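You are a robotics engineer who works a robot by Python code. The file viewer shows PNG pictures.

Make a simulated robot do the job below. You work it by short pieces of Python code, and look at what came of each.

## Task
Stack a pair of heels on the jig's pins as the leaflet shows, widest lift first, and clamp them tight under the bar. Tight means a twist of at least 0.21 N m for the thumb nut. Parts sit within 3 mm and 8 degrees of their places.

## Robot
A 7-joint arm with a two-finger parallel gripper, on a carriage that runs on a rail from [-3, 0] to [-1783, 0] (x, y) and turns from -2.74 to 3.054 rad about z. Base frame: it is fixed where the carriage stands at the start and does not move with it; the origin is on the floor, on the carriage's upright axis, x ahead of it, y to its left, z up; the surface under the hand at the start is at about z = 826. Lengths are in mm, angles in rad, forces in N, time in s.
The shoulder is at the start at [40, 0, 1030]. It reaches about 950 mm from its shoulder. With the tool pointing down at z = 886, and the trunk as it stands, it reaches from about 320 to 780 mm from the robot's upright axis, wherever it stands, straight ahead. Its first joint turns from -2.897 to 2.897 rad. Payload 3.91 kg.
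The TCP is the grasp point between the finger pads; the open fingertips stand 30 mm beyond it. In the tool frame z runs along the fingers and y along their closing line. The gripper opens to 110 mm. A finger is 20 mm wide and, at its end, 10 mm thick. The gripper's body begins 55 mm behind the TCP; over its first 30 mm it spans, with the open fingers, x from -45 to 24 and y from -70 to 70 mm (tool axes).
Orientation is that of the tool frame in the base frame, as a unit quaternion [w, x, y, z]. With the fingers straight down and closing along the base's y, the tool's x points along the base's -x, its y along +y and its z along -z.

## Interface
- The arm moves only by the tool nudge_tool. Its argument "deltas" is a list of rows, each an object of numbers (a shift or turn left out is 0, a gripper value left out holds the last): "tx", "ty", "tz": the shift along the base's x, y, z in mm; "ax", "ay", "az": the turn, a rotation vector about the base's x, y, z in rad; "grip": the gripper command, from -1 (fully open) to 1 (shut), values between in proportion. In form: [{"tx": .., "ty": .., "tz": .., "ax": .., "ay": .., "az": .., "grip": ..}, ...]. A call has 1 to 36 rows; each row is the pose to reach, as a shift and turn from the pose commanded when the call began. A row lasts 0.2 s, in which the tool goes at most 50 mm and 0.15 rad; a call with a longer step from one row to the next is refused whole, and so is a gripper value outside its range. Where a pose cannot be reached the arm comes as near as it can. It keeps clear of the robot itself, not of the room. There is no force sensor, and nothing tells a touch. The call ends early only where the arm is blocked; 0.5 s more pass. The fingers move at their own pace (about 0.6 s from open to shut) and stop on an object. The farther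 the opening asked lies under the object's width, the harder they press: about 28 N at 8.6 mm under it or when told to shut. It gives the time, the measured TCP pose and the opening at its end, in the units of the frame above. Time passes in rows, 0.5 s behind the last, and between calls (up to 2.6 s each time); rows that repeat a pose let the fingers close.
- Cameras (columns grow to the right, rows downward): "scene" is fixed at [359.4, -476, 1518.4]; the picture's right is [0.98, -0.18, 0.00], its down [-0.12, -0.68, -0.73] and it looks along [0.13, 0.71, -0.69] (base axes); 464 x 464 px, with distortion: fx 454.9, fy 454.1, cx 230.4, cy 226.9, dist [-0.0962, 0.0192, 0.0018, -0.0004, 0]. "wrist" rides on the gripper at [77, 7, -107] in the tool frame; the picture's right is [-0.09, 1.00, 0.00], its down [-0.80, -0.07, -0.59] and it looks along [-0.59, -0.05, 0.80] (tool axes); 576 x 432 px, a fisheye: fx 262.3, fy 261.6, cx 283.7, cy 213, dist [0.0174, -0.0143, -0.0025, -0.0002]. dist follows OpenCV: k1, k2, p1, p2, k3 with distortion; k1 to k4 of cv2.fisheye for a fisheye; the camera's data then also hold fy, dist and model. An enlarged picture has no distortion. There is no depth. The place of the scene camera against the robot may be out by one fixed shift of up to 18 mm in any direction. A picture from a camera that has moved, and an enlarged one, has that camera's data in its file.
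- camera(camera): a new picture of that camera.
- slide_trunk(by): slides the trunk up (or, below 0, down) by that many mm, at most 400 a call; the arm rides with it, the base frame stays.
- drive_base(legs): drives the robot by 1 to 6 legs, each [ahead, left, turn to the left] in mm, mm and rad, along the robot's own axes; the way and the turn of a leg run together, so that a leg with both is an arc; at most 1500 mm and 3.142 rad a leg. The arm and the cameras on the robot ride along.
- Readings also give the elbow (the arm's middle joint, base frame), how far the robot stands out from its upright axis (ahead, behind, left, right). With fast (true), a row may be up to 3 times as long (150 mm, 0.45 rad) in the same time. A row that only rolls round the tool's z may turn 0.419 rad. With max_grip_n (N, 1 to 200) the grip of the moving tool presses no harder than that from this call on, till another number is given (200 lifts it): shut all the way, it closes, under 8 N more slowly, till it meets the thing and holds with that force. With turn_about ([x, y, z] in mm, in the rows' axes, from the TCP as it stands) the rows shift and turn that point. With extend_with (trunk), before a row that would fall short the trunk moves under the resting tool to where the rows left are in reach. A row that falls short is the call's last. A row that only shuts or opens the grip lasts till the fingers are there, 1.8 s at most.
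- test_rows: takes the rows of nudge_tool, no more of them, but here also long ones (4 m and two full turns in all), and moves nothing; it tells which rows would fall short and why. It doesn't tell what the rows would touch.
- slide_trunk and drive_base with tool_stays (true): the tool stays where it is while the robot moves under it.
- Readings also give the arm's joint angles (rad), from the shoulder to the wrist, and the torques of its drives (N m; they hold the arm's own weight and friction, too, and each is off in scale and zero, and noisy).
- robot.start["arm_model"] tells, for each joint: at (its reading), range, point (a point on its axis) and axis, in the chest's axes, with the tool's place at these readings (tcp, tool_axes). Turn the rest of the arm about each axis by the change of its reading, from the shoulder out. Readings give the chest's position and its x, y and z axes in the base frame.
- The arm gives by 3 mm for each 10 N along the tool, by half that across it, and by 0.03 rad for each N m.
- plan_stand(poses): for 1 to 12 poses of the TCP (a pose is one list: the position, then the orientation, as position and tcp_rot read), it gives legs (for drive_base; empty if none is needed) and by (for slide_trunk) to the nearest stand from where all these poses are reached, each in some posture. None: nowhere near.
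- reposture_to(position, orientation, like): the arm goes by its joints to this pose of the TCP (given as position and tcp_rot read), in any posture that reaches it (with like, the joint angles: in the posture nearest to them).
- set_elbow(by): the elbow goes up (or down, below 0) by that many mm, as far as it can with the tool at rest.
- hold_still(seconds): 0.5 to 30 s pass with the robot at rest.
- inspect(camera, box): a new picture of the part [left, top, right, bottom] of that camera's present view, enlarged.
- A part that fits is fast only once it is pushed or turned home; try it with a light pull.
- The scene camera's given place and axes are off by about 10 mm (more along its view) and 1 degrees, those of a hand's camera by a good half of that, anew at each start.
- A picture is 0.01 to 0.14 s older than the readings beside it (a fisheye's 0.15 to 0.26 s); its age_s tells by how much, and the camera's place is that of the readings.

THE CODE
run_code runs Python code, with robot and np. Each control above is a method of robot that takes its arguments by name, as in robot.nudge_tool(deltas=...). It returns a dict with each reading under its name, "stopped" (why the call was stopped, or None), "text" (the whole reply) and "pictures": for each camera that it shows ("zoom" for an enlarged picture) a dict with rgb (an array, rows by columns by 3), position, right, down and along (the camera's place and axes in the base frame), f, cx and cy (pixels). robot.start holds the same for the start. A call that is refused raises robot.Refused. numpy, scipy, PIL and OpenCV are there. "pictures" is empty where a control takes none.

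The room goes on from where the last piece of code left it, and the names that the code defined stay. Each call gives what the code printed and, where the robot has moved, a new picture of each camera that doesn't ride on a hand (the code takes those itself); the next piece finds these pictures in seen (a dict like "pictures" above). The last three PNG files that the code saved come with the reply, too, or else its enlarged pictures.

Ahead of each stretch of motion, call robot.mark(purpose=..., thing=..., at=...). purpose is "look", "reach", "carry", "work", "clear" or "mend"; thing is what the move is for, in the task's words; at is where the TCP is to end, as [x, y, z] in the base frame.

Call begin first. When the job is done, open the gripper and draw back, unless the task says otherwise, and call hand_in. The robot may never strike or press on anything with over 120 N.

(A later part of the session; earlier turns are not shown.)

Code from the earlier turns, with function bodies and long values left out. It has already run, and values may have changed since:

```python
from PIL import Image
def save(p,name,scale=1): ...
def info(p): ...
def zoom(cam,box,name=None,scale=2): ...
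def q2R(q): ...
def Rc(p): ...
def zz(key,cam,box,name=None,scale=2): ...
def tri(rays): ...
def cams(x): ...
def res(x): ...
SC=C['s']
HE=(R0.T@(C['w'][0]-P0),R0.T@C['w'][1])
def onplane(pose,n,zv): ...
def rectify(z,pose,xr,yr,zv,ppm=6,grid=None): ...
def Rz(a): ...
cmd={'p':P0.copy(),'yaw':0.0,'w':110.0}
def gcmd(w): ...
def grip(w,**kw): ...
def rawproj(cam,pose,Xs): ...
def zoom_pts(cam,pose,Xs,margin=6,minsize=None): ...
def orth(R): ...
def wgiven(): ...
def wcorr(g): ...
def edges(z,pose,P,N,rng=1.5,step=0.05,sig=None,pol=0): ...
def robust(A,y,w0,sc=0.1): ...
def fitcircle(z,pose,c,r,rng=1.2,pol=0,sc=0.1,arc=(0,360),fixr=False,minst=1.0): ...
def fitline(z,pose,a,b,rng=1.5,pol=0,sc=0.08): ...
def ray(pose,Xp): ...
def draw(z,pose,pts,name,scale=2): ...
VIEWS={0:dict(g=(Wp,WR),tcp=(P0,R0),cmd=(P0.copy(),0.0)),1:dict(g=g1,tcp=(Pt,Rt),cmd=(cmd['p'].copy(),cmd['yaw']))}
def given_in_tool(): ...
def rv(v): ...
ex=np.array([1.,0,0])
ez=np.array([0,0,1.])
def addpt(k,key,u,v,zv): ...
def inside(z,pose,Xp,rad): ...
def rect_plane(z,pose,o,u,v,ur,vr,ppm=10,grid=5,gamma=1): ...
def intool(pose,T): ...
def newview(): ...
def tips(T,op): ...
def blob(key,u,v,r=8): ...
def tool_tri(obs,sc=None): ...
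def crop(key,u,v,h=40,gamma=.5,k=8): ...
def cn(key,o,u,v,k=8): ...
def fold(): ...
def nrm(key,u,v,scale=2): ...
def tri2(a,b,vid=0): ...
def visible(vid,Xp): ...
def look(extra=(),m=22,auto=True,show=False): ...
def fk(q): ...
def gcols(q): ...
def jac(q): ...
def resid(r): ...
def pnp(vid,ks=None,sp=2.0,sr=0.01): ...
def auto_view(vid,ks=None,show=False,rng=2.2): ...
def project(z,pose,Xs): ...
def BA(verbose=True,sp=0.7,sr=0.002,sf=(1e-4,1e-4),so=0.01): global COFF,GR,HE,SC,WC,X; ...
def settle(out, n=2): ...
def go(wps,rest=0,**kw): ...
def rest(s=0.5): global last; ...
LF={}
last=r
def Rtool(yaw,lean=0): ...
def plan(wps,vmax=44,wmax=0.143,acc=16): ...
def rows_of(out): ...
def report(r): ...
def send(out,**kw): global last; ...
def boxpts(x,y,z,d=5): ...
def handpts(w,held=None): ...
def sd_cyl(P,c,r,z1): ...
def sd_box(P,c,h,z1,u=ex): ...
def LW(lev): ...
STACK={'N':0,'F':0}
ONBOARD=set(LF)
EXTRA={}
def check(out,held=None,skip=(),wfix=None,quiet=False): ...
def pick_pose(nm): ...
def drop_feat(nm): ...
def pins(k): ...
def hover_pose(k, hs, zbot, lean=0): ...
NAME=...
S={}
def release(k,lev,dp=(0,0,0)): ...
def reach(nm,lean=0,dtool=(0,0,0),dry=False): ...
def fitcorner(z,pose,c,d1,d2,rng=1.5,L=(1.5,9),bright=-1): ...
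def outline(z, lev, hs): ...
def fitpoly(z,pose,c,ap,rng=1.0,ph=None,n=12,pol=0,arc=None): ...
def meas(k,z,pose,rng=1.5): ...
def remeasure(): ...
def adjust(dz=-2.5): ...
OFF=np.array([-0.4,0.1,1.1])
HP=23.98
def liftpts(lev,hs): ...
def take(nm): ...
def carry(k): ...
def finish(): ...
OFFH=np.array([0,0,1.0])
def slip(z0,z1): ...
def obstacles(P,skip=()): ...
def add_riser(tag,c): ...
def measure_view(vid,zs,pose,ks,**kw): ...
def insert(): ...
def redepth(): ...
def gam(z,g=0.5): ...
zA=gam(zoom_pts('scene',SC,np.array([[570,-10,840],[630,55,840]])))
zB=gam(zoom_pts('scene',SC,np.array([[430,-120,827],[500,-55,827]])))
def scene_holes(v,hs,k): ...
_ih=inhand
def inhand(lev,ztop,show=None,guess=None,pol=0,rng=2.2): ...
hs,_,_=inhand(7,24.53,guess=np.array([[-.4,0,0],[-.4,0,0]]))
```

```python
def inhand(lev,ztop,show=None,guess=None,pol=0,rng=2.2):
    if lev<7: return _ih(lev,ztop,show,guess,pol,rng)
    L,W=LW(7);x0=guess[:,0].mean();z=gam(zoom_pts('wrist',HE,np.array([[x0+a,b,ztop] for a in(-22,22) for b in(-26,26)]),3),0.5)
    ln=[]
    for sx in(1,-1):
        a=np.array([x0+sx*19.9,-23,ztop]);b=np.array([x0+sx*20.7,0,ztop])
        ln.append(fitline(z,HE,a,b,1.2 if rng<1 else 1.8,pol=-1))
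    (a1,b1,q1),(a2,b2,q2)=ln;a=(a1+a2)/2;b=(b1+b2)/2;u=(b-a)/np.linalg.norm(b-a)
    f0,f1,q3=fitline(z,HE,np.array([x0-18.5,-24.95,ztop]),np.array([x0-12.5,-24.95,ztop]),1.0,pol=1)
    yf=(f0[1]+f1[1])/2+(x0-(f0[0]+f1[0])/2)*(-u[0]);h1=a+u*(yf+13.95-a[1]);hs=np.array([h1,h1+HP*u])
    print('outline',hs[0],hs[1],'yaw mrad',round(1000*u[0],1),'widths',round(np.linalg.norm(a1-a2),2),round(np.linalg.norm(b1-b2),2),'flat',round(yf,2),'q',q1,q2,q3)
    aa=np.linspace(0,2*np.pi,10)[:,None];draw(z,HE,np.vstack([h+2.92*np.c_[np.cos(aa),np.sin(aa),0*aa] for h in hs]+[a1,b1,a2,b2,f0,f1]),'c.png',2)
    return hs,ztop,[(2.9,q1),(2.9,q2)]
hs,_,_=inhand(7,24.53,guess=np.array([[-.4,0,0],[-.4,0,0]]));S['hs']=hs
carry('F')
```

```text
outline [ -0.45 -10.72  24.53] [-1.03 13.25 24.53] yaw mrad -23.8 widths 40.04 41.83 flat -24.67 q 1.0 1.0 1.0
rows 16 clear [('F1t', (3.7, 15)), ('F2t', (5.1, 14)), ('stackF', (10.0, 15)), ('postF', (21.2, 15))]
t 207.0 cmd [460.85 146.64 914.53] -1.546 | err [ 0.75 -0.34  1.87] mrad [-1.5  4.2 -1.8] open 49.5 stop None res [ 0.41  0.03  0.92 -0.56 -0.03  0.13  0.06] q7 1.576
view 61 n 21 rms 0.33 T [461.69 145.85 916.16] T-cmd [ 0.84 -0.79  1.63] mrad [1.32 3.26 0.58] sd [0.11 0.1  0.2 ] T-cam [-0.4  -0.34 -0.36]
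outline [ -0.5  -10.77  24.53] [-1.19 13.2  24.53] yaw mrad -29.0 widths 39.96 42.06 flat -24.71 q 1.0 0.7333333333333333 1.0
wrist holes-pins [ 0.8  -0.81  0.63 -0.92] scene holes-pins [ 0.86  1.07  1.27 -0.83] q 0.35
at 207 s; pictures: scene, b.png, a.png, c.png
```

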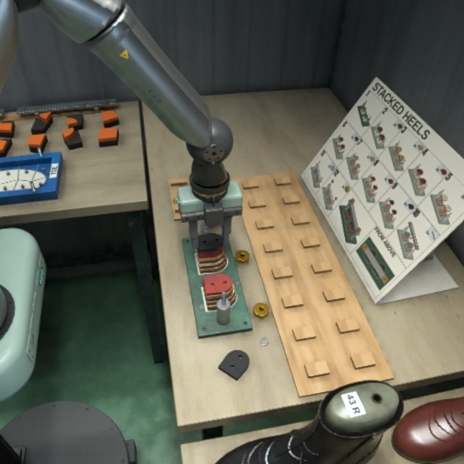

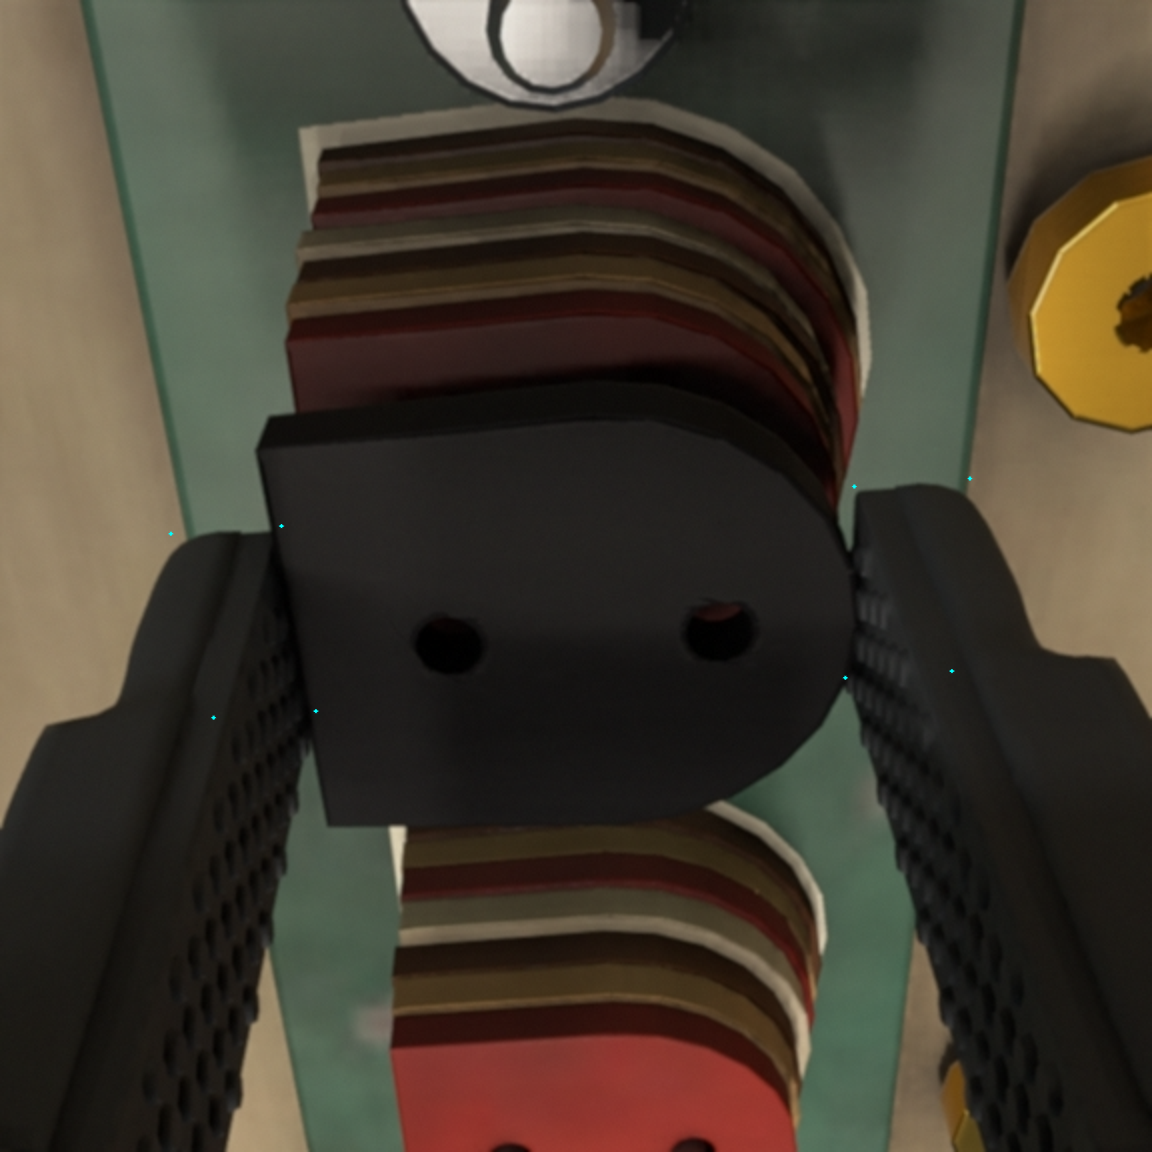

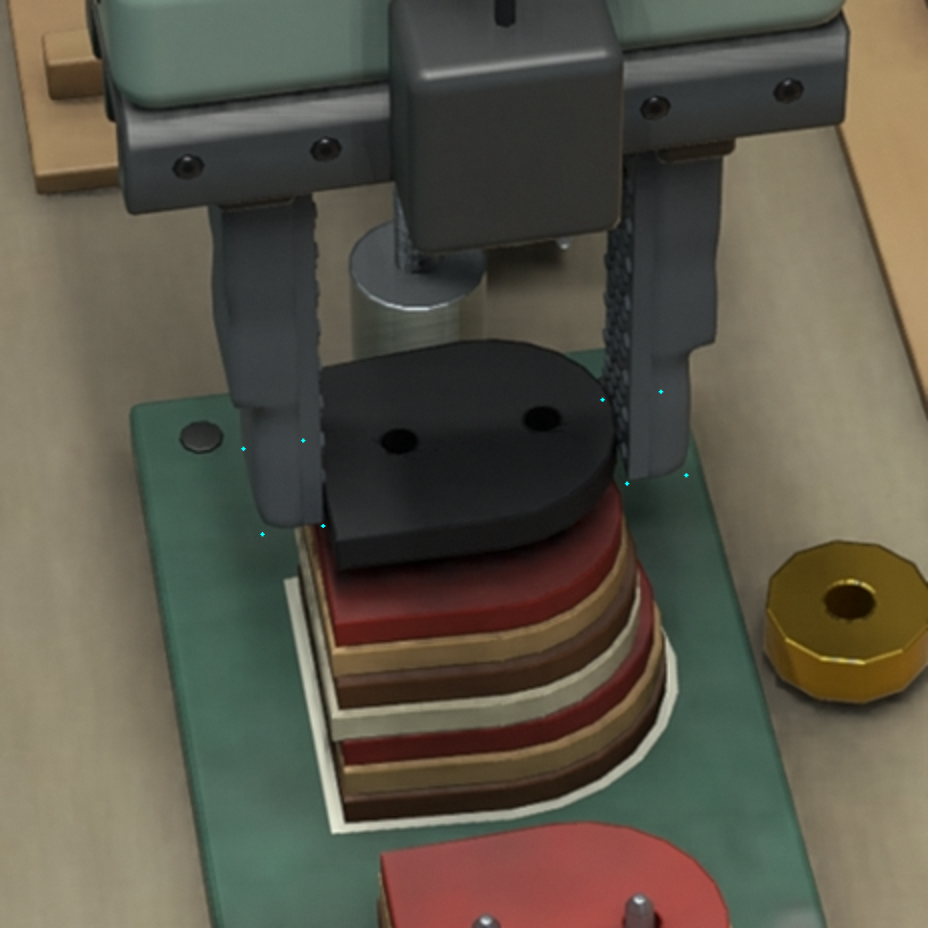

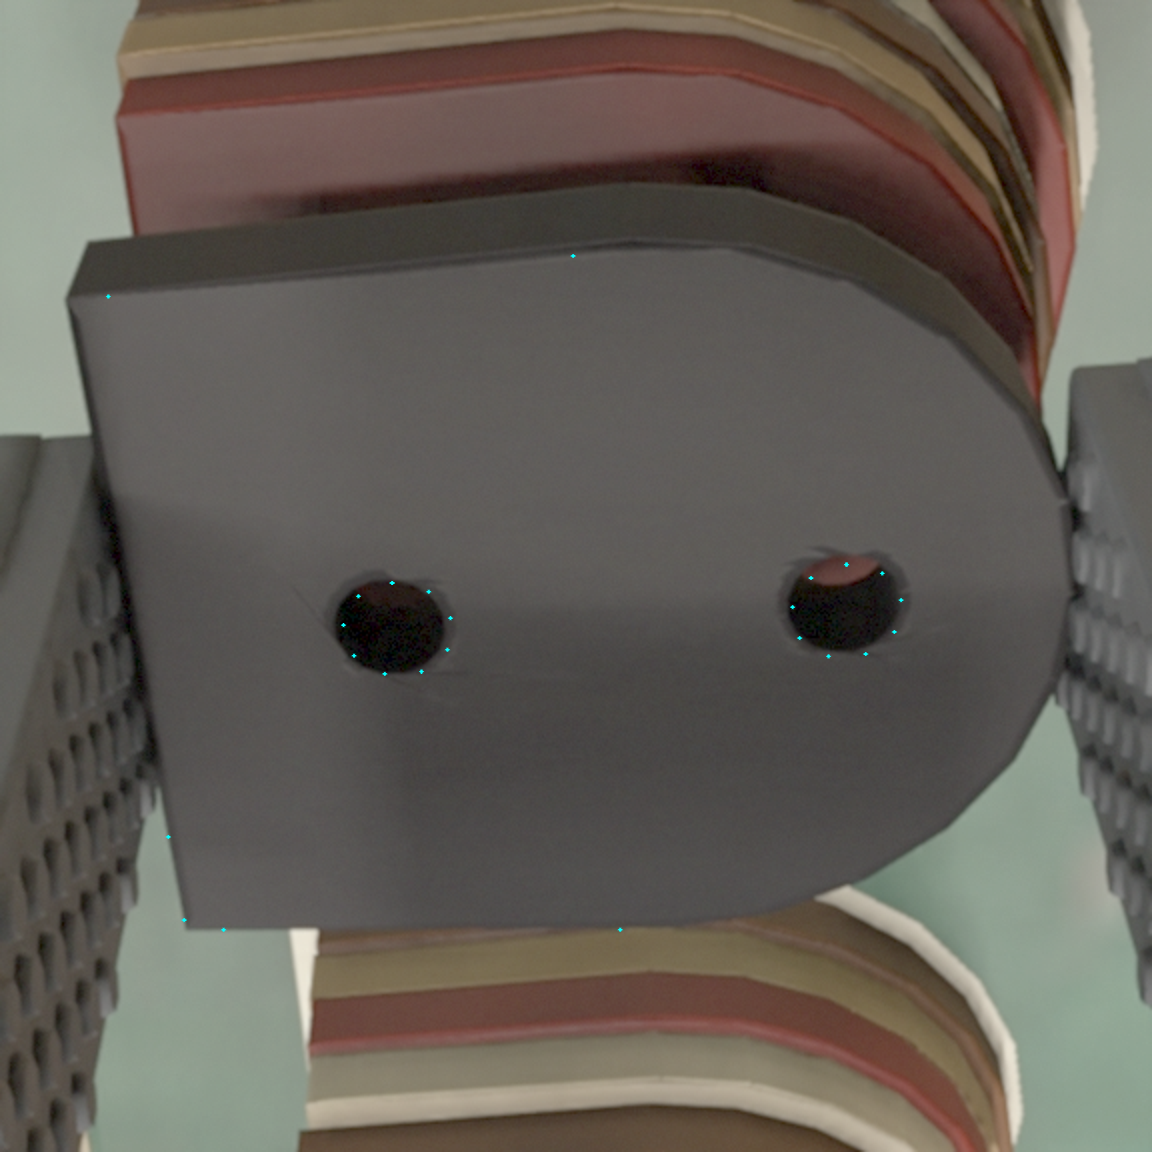

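```python
hs,zs,qs=_ih(7,24.53,guess=S['hs2'],rng=1.2)
def scene_holes(v,hs,k,rng=1.3):
    T=VIEWS[v]['T'];Hw=T[0]+hs@T[1].T;z=gam(VIEWS[v]['zs']);o=[];qq=[]
    for h in Hw:
        c,r_,q=fitcircle(z,SC,h,2.9,rng,pol=1);c,r_,q=fitcircle(z,SC,c,2.9,.7);o.append(c);qq.append((round(r_,2),round(q,2)))
    o=np.array(o);print('wrist holes-pins',(Hw-pins(k))[:,:2].ravel(),'scene holes-pins',(o-pins(k))[:,:2].ravel(),'r,q',np.ravel(qq));return Hw,o
Hw,Hs=scene_holes(61,hs,'F',2.3)
V=VIEWS[61]
for a,b in zip(Hw,Hs):
    Xp,e=tri([(V['pose'][0],a-V['pose'][0]),(SC[0],b-SC[0])]);print(Xp,e,'zt',V['T'][0][2]-Xp[2])
Image.fromarray(rect_plane(gam(V['zs']),SC,[0,Hw[0,1]-20.3,0],ex,-ez,(430,490),(-900,-868),15,5)).save('a.png')
```

```text
in hand [ -0.33 -11.17  24.53] [-0.69 13.09 24.53] yaw mrad -14.8 r,q [(2.93, 1.0), (2.96, 0.92)] z by spacing 23.12 assumed 24.53
wrist holes-pins [ 0.39 -0.65  0.5  -0.42] scene holes-pins [0.86 1.08 0.8  2.34] r,q [2.93 1.   2.96 1.  ]
[450.66 145.94 892.76] [np.float64(0.11143797018419696), np.float64(0.11143797018408755)] zt 23.398147927494392
[474.62 146.58 893.31] [np.float64(0.09027656475270832), np.float64(0.0902765647528451)] zt 22.84912677730381
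at 207 s; pictures: c.png, a.png
```

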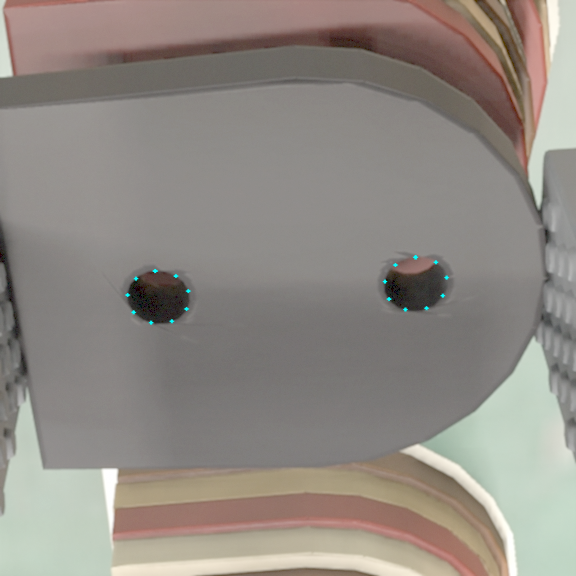

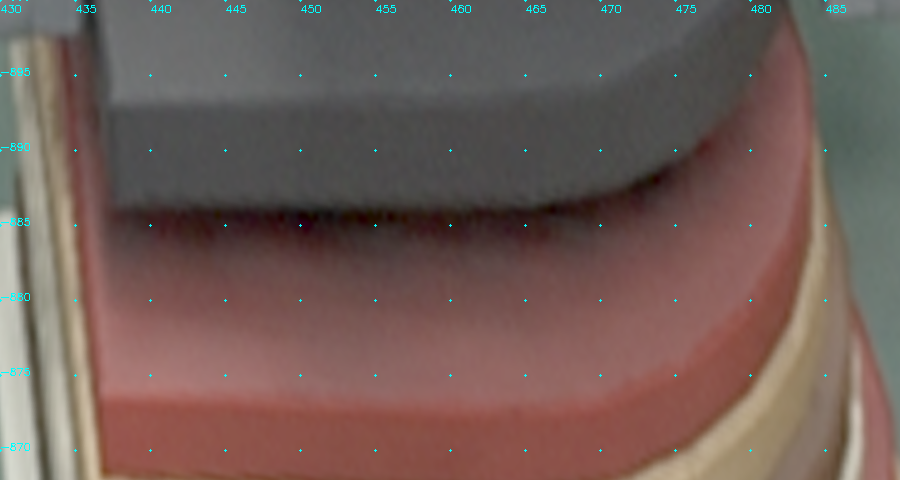

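```python
V=VIEWS[61];T=V['T'];Ht=np.array([tri([(V['pose'][0],a-V['pose'][0]),(SC[0],b-SC[0])])[0] for a,b in zip(Hw,Hs)])
S.update(zt=23.12,th=7.4,hs2=(Ht-T[0])@T[1],Hw=Ht,Hs=Ht);TH=5.94
ok=insert();print(ok)
```

```text
t 208.7 cmd [460.93 145.77 902.94] -1.564 | err [ 0.47 -1.07  1.06] mrad [-0.   5.7  5. ] open 49.5 stop None res [ 0.87  0.24  0.59 -1.65  0.07 -0.5   0.04] q7 1.573
view 62 n 18 rms 0.37 T [461.84 145.35 904.  ] T-cmd [ 0.91 -0.42  1.06] mrad [0.19 8.55 5.16] sd [0.08 0.08 0.13] T-cam [ 1.47  0.1  -0.34]
seat: gap -0.14 centre [ 0.54 -0.22] slip [0.01 0.02]
True
at 209 s; pictures: scene, b.png, a.png
```

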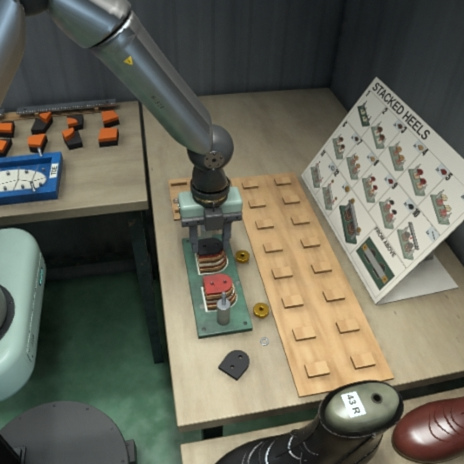

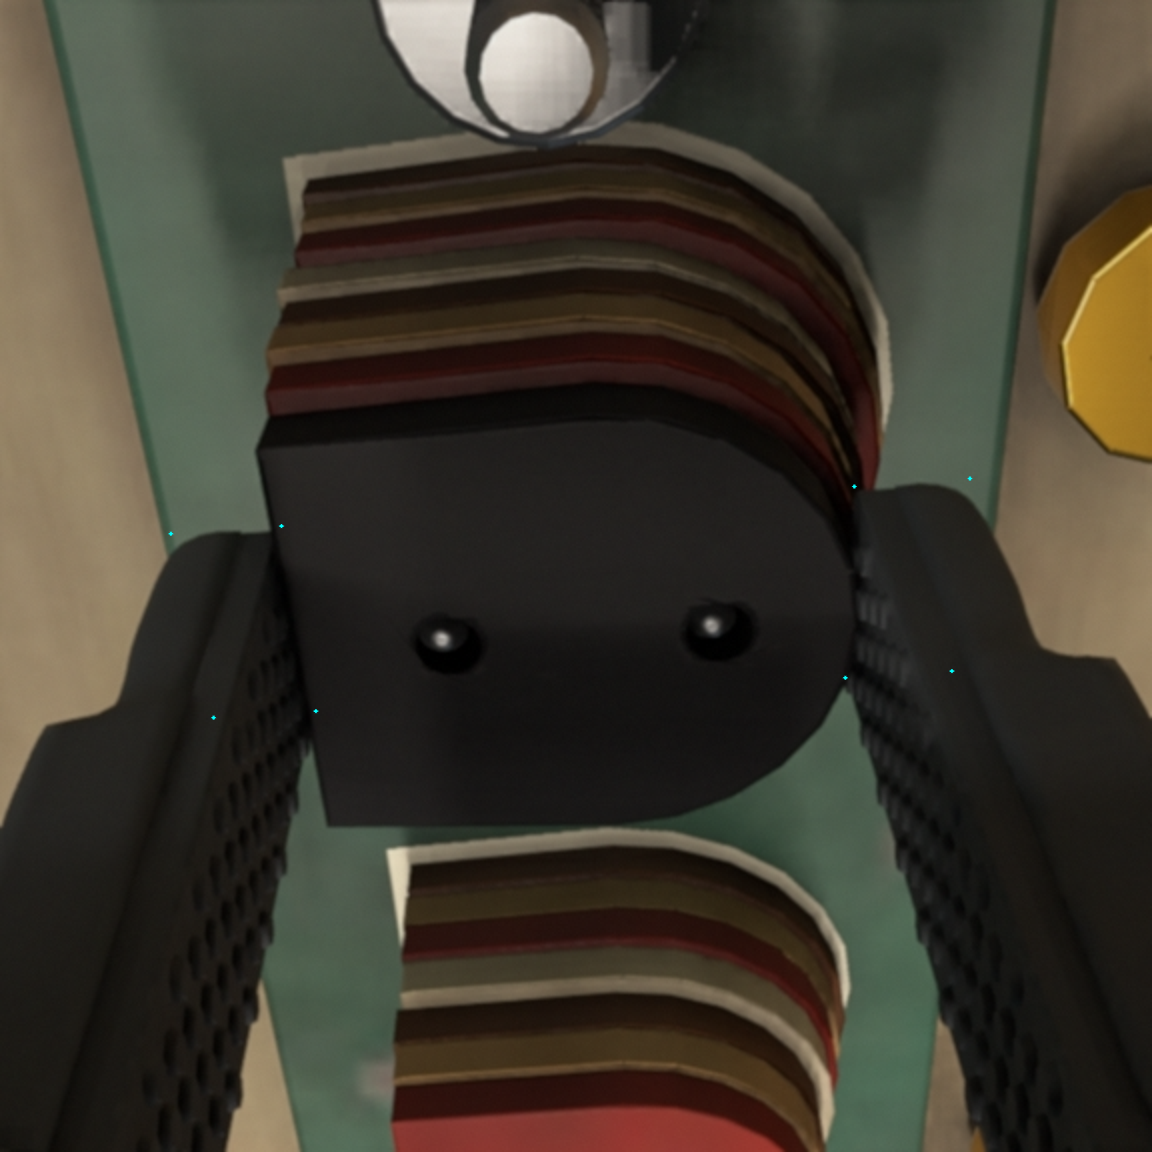

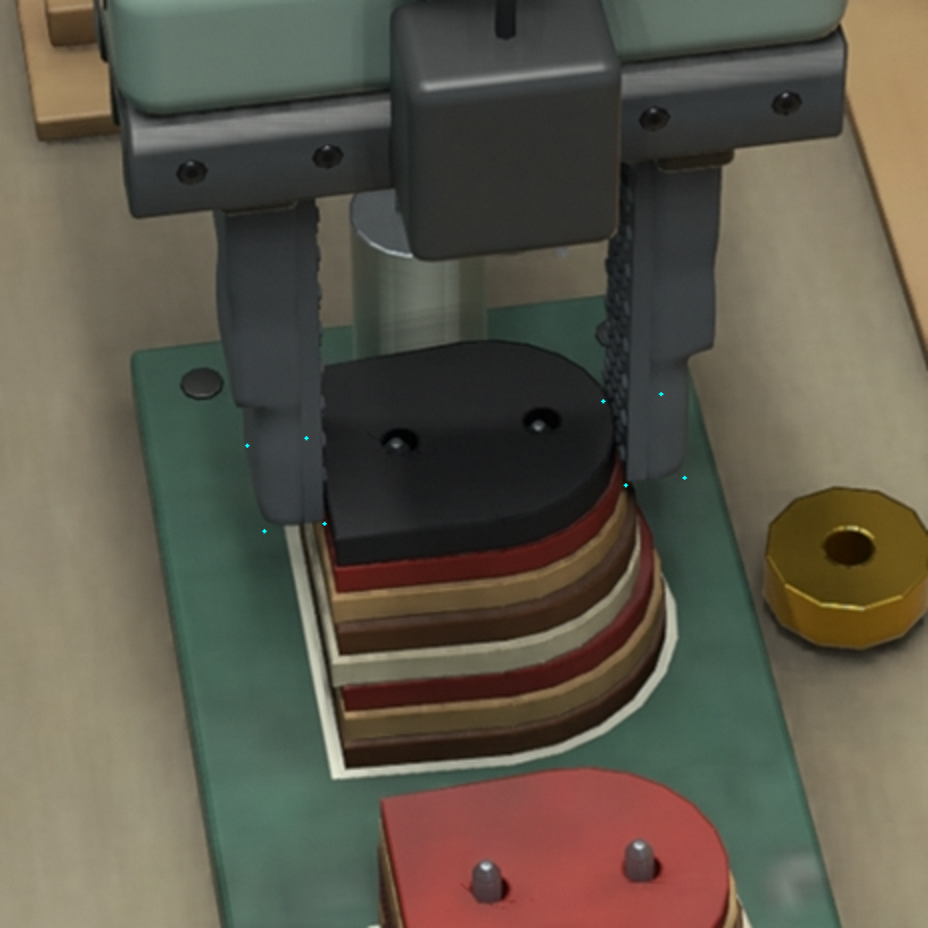

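```python
finish()
p,yaw,L=pick_pose('kB');p=p-OFF-[0,0,0.5];p0=cmd['p'].copy()
out=plan([dict(p=[p0[0],p0[1],958],r=35,v=30),dict(p=[p[0],p[1],958],yaw=yaw,w=L+8,r=45),dict(p=p+[0,0,10],v=24),dict(p=p,v=7)]);assert check(out)>2.5
print(robot.test_rows(deltas=rows_of(out))['text'])
robot.mark(purpose='reach',thing=NAME[7],at=list(p));send(out)
grip(L-9);ONBOARD.discard('kB');rest();v=look(show=True);T=VIEWS[v]['T'];zt=T[0][2]-826.5
hs,zs,qs=_ih(7,zt,guess=np.array([[0,-10.95,zt],[0,13.03,zt]])+[((LF['kB']['h1']-T[0])@T[1])[0],0,0])
```

```text
t 209.7 cmd [460.93 145.77 902.94] -1.564 | err [ 1.27 -1.27  0.26] mrad [-2.8 -0.   5. ] open 58.4 stop None res [ 0.27 -0.69  0.67 -0.31  0.05 -0.06  0.07] q7 1.573
rows 13 clear [('stackF', (3.7, 0)), ('kB', (3.8, 12)), ('F2t', (13.7, 0)), ('F1t', (16.1, 0))]
every row is in reach
t 212.8 cmd [468.96 -84.96 849.9 ] -0.81 | err [-2.36  1.06 -0.2 ] mrad [ 2.6  1.1 -4.7] open 58.4 stop None res [-0.26 -0.56  1.01 -0.84 -0.    0.04  0.03] q7 0.354
t 213.3 cmd [468.96 -84.96 849.9 ] -0.81 | err [-2.26  1.16 -0.2 ] mrad [3.4 2.9 2.4] open 49.5 stop None res [ 0.48 -0.06  1.28 -0.18  0.05 -0.04  0.06] q7 0.349
63 sc1 0.17,0.16 r3.69 q1.0 | sc2 -0.01,-0.02 r3.93 q0.8 | washA -0.09,-0.13 r7.99 q0.9 | nutN(X) 0.67,-0.21 r14.11 q0.7 | rir2mm -0.12,-0.05 r0.00 q1.0 | rir2mp -0.20,0.15 r0.00 q1.0 | rir2pm 0.10,0.68 r0.00 q0.9
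view 63 n 6 rms 0.68 T [467.92 -84.66 849.82] T-cmd [-1.04  0.3  -0.08] mrad [4.3  2.51 4.91] sd [0.16 0.18 0.36] T-cam [ 0.78 -0.02  0.6 ]
in hand [ -1.28 -11.03  23.32] [-1.26 13.07 23.32] yaw mrad 0.7 r,q [(2.93, 0.96), (2.94, 0.77)] z by spacing 22.72 assumed 23.32
at 214 s; pictures: scene, b.png, a.png, c.png
```

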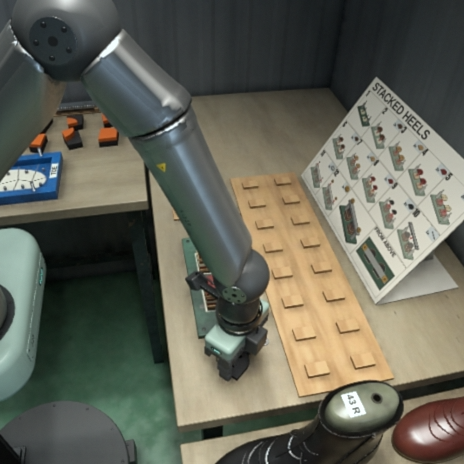

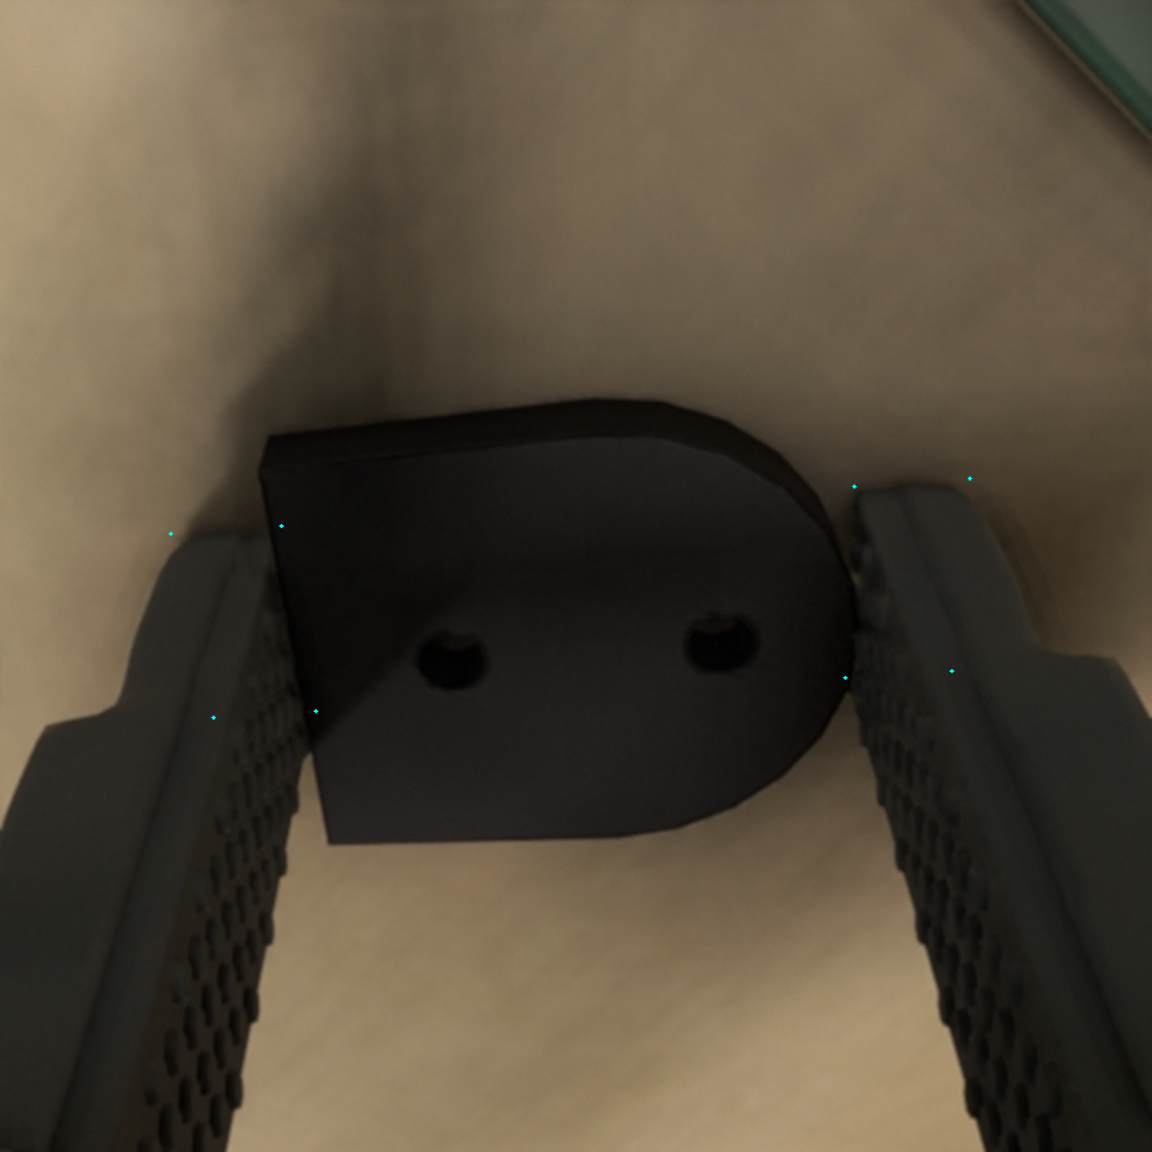

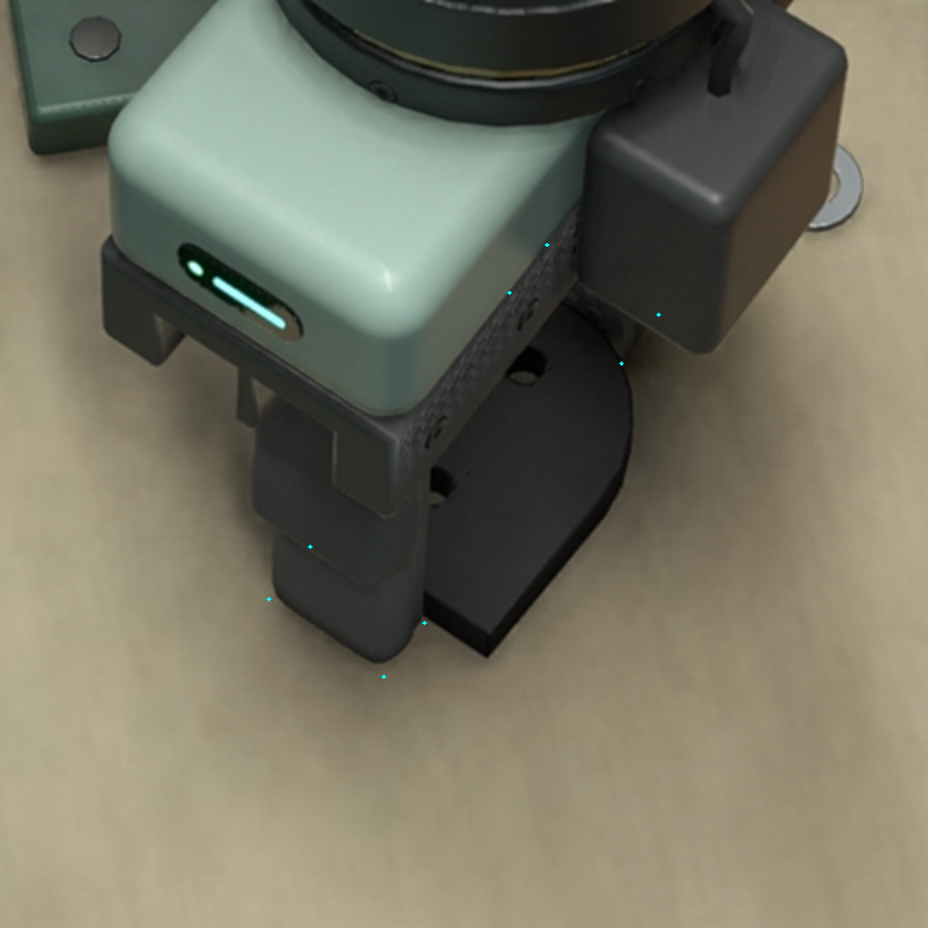

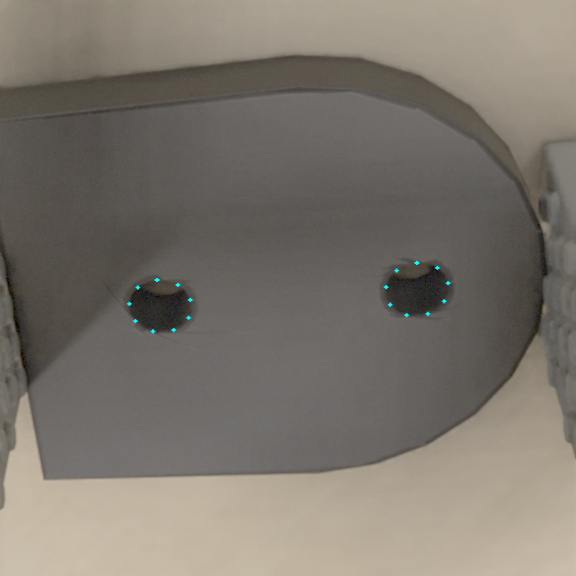

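```python
import inspect as _I
zt=23.0;hs=hs.copy()
S.update(nm='kB',lev=7,hs=hs,zt=zt,L=LW(7)[0],th=7.4);L=S['L']
p,yaw=hover_pose('N',hs,886.5);p=p-OFFH;p0=cmd['p'].copy();print(p,yaw)
out=plan([dict(p=[p0[0],p0[1],925],r=45,v=28),dict(p=[p0[0]-2,-45,958],yaw=-1.1,r=25),dict(p=[p[0],p[1]-8,958],yaw=yaw,r=28),dict(p=p+[0,0,8],v=18),dict(p=p,v=6)])
c=check(out,liftpts(7,hs),wfix=L);c2=check(out,liftpts(7,hs),skip=['N1t','N2t'],wfix=L)
print(np.round(out,1));print(robot.test_rows(deltas=rows_of(out[:36]))['text'])
```

```text
[461.16  55.19 914.82] -1.5700171292227054
rows 12 clear [('N1t', (5.2, 11)), ('N2t', (8.8, 11)), ('stackN', (10.8, 11)), ('studN', (17.4, 8))]
rows 12 clear [('stackN', (10.8, 11)), ('studN', (17.4, 8)), ('postN', (21.5, 11)), ('boot', (39.4, 0))]
[[469.  -85.  861.1  -0.8  40.9   0. ]
 [469.  -84.9 885.7  -0.8  40.9   0. ]
 [468.7 -80.6 916.   -0.8  40.9   0. ]
 [467.9 -64.4 942.   -1.   40.9   0. ]
 [466.9 -44.4 955.5  -1.1  40.9   0. ]
 [465.3 -18.9 958.   -1.2  40.9   0. ]
 [463.6   8.  958.   -1.4  40.9   0. ]
 [462.1  31.9 957.9  -1.5  40.9   0. ]
 [461.2  49.3 943.2  -1.6  40.9   0. ]
 [461.2  54.2 927.2  -1.6  40.9   0. ]
 [461.2  55.2 919.9  -1.6  40.9   0. ]
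 [461.2  55.2 914.8  -1.6  40.9   0. ]]
every row is in reach
at 214 s; pictures: scene
```

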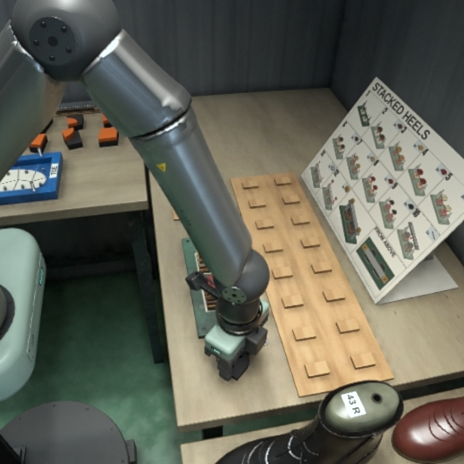

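```python
robot.mark(purpose='carry',thing='black top lift, onto the near heel pins',at=list(p))
send(out);rest();v=look()
hs2,zs_,qs=_ih(7,zt,guess=hs,rng=1.2)
Hw,Hs=scene_holes(v,hs2,'N',2.3)
T=VIEWS[v]['T'];pw=VIEWS[v]['pose']
res=[tri([(pw[0],a-pw[0]),(SC[0],b-SC[0])]) for a,b in zip(Hw,Hs)];Ht=np.array([r_[0] for r_ in res]);print(res,Ht-pins('N'),(Ht-T[0])@T[1])
```

```text
t 216.5 cmd [461.16  55.19 914.82] -1.57 | err [ 0.84 -0.39  0.78] mrad [ 1.4  4.2 -0.8] open 49.5 stop None res [ 0.39 -0.68  1.05 -0.37  0.05 -0.04  0.04] q7 1.374
view 64 n 9 rms 0.45 T [461.27  54.22 916.06] T-cmd [ 0.11 -0.97  1.24] mrad [ 4.84  1.59 -0.52] sd [0.34 0.55 0.54] T-cam [-1.08 -1.4  -0.58]
in hand [ -1.13 -11.    23.  ] [-1.01 12.98 23.  ] yaw mrad 5.3 r,q [(2.91, 1.0), (2.88, 0.94)] z by spacing 23.01 assumed 23.0
wrist holes-pins [ 0.06 -0.71  0.03 -0.61] scene holes-pins [0.52 0.48 0.44 0.18] r,q [2.94 0.98 2.98 0.9 ]
[(array([450.45,  53.7 , 893.91]), [np.float64(0.12909201048788965), np.float64(0.12909201048785662)]), (array([474.35,  53.65, 893.59]), [np.float64(0.1826843640388521), np.float64(0.18268436403878366)])] [[ 0.28 -0.2  15.8 ]
 [ 0.16 -0.29 15.47]] [[ -0.63 -10.78  22.16]
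 [ -0.69  13.11  22.45]]
at 217 s; pictures: scene, b.png, a.png, c.png
```

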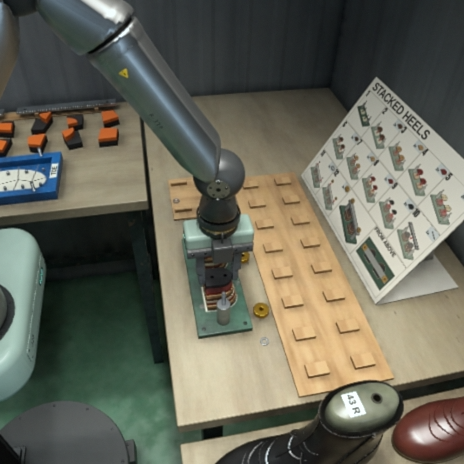

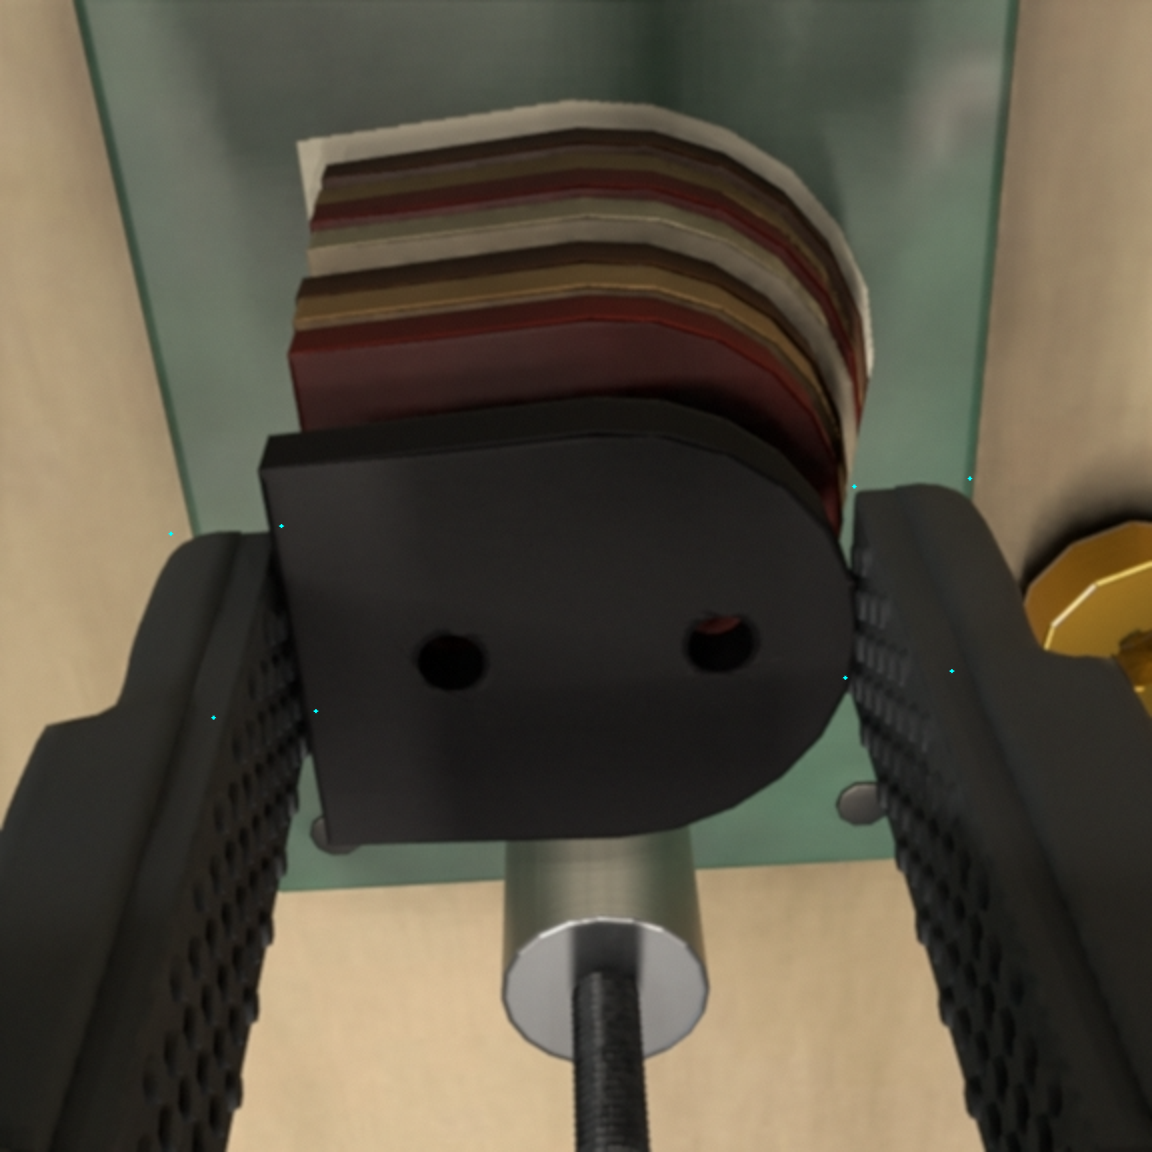

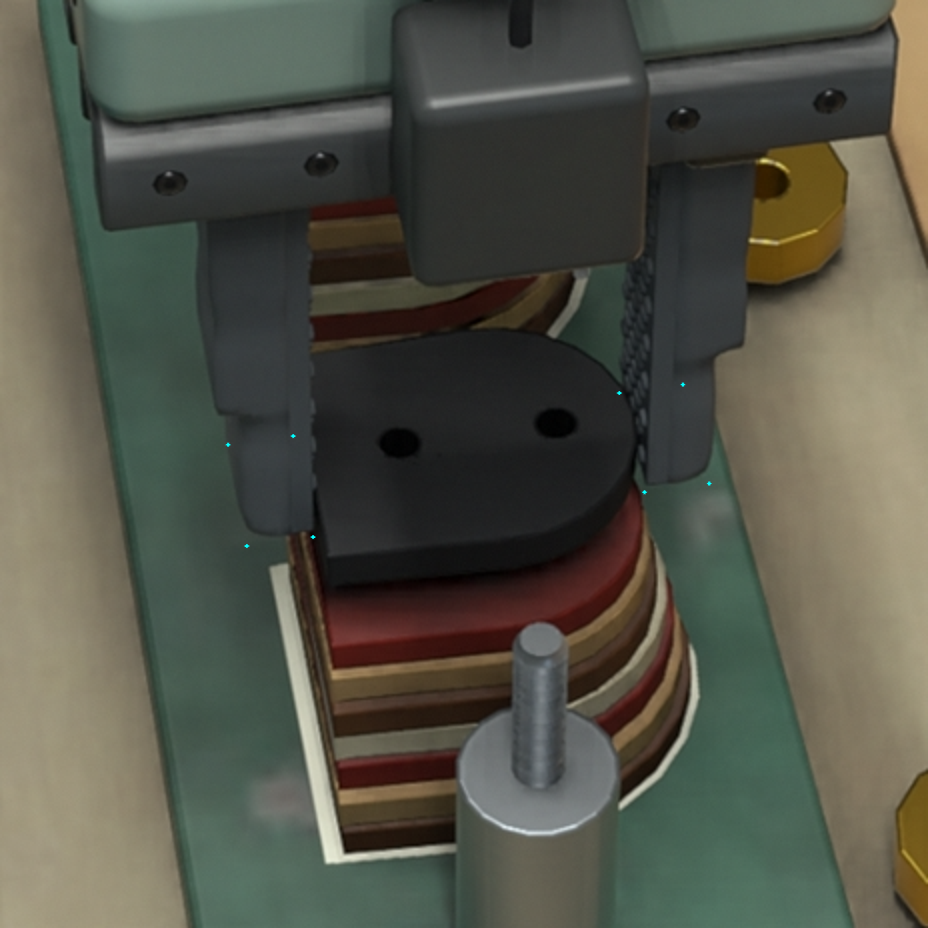

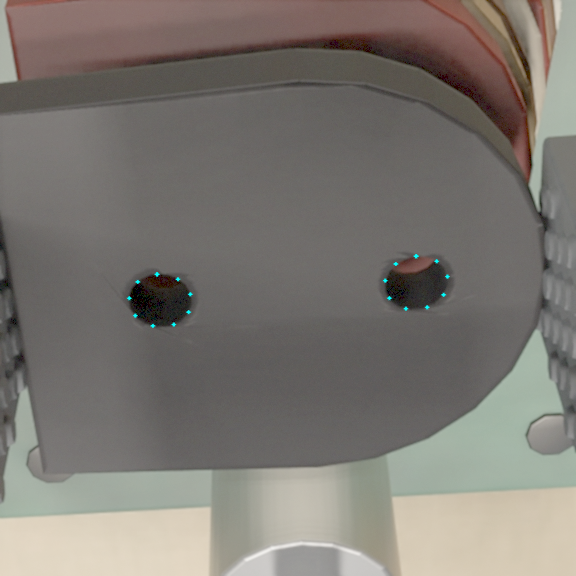

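```python
S.update(v=v,k='N',hs2=(Ht-T[0])@T[1],Hw=Ht,Hs=Ht)
ok=insert();print(ok,resid(last))
```

```text
t 218.1 cmd [461.02  54.76 902.66] -1.567 | err [-0.92 -0.46  1.44] mrad [ 1.4  4.2 -3.3] open 49.5 stop None res [ 0.45 -0.31  1.14 -0.53  0.03 -0.03  0.02] q7 1.356
view 65 n 12 rms 0.59 T [461.37  54.36 903.58] T-cmd [ 0.35 -0.4   0.92] mrad [ 1.67  3.09 -2.78] sd [0.14 0.17 0.16] T-cam [-0.14 -0.02 -0.31]
seat: gap 0.26 centre [ 0.28 -0.18] slip [-0.01  0.  ]
True [ 0.43 -0.28  0.81 -0.16 -0.    0.06  0.07]
at 219 s; pictures: scene, b.png, a.png
```

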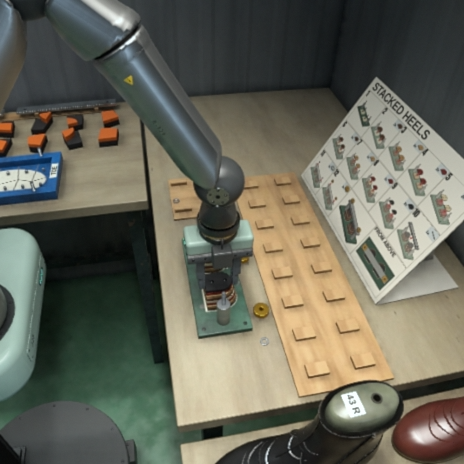

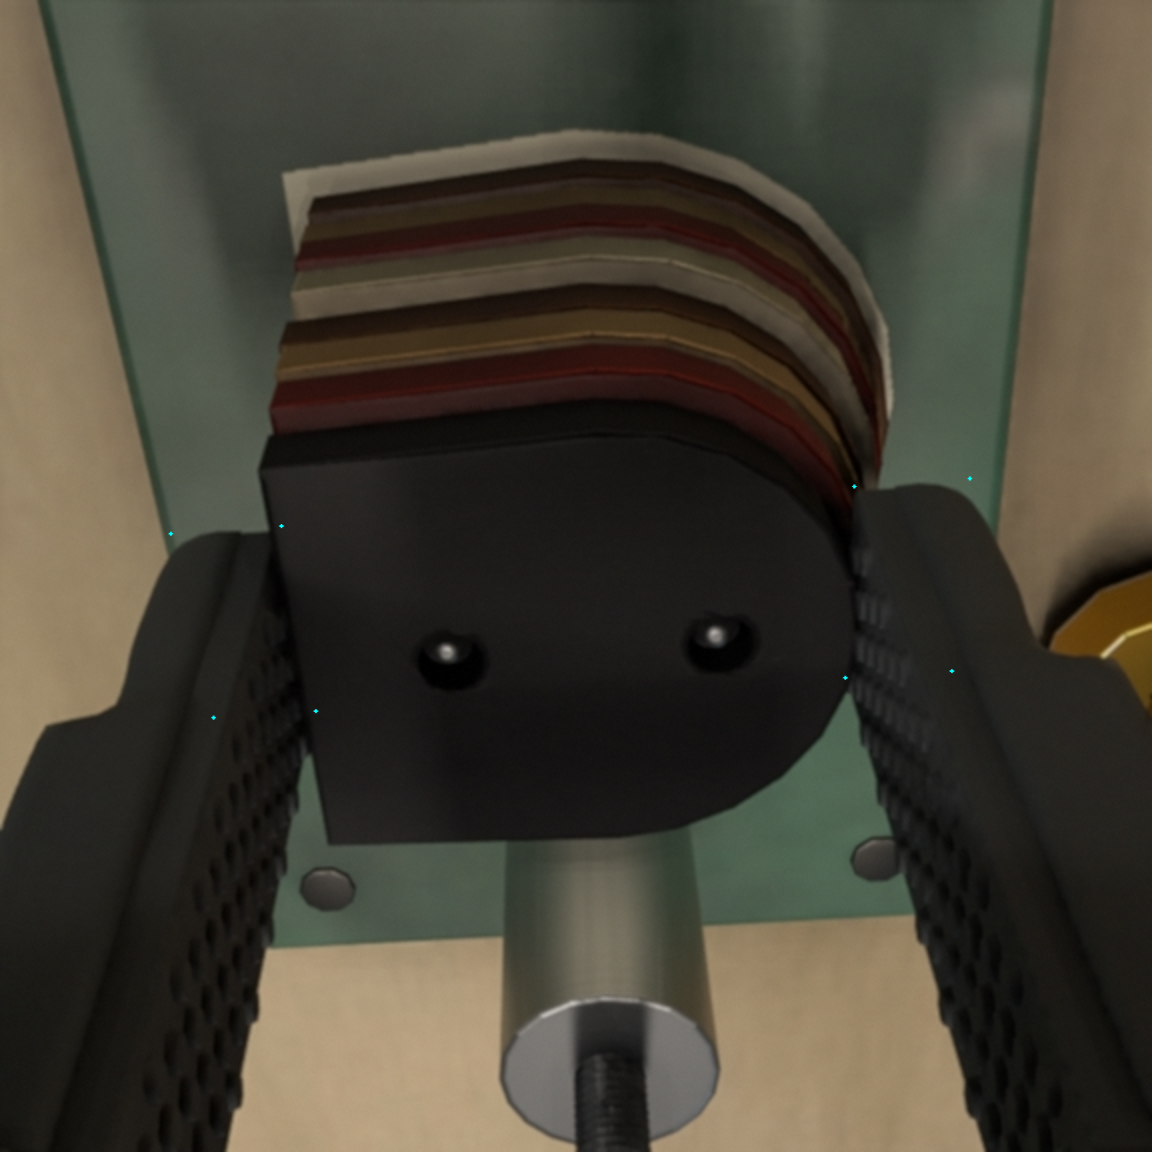

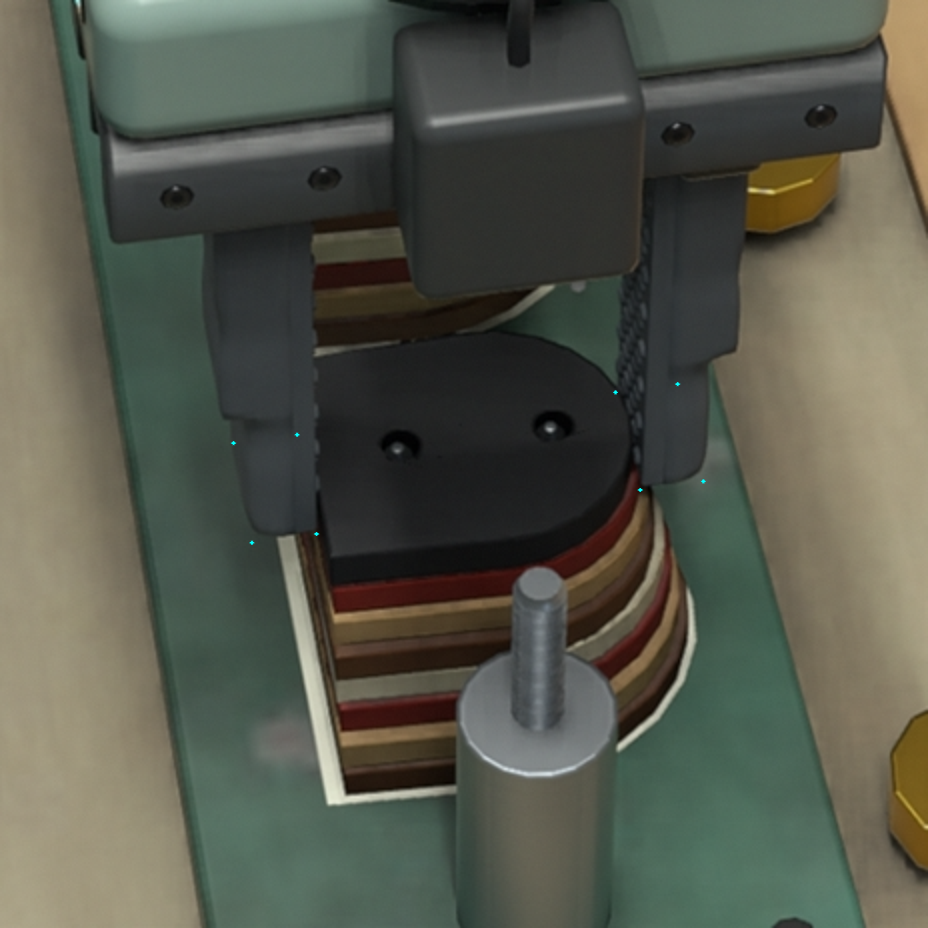

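```python
finish();print(STACK,cmd)
r=robot.inspect(camera='scene',box=[300,160,410,270]);save(r['pictures']['zoom'],'a.png',2)
r=robot.inspect(camera='scene',box=[375,150,464,260]);save(r['pictures']['zoom'],'b.png',2)
r=robot.inspect(camera='scene',box=[345,220,430,305]);save(r['pictures']['zoom'],'c.png',2)
```

```text
t 219.2 cmd [461.02  54.76 902.66] -1.567 | err [-0.72 -0.56  1.34] mrad [ 1.4  4.2 -3.3] open 58.0 stop None res [-0.09  0.19  1.04 -0.52  0.05  0.07  0.08] q7 1.356
{'N': 8, 'F': 8} {'p': array([461.02,  54.76, 902.66]), 'yaw': -1.567496068032125, 'w': 57.900000000000006, 'lean': 0.0}
at 219 s; pictures: scene, a.png, b.png, c.png
```

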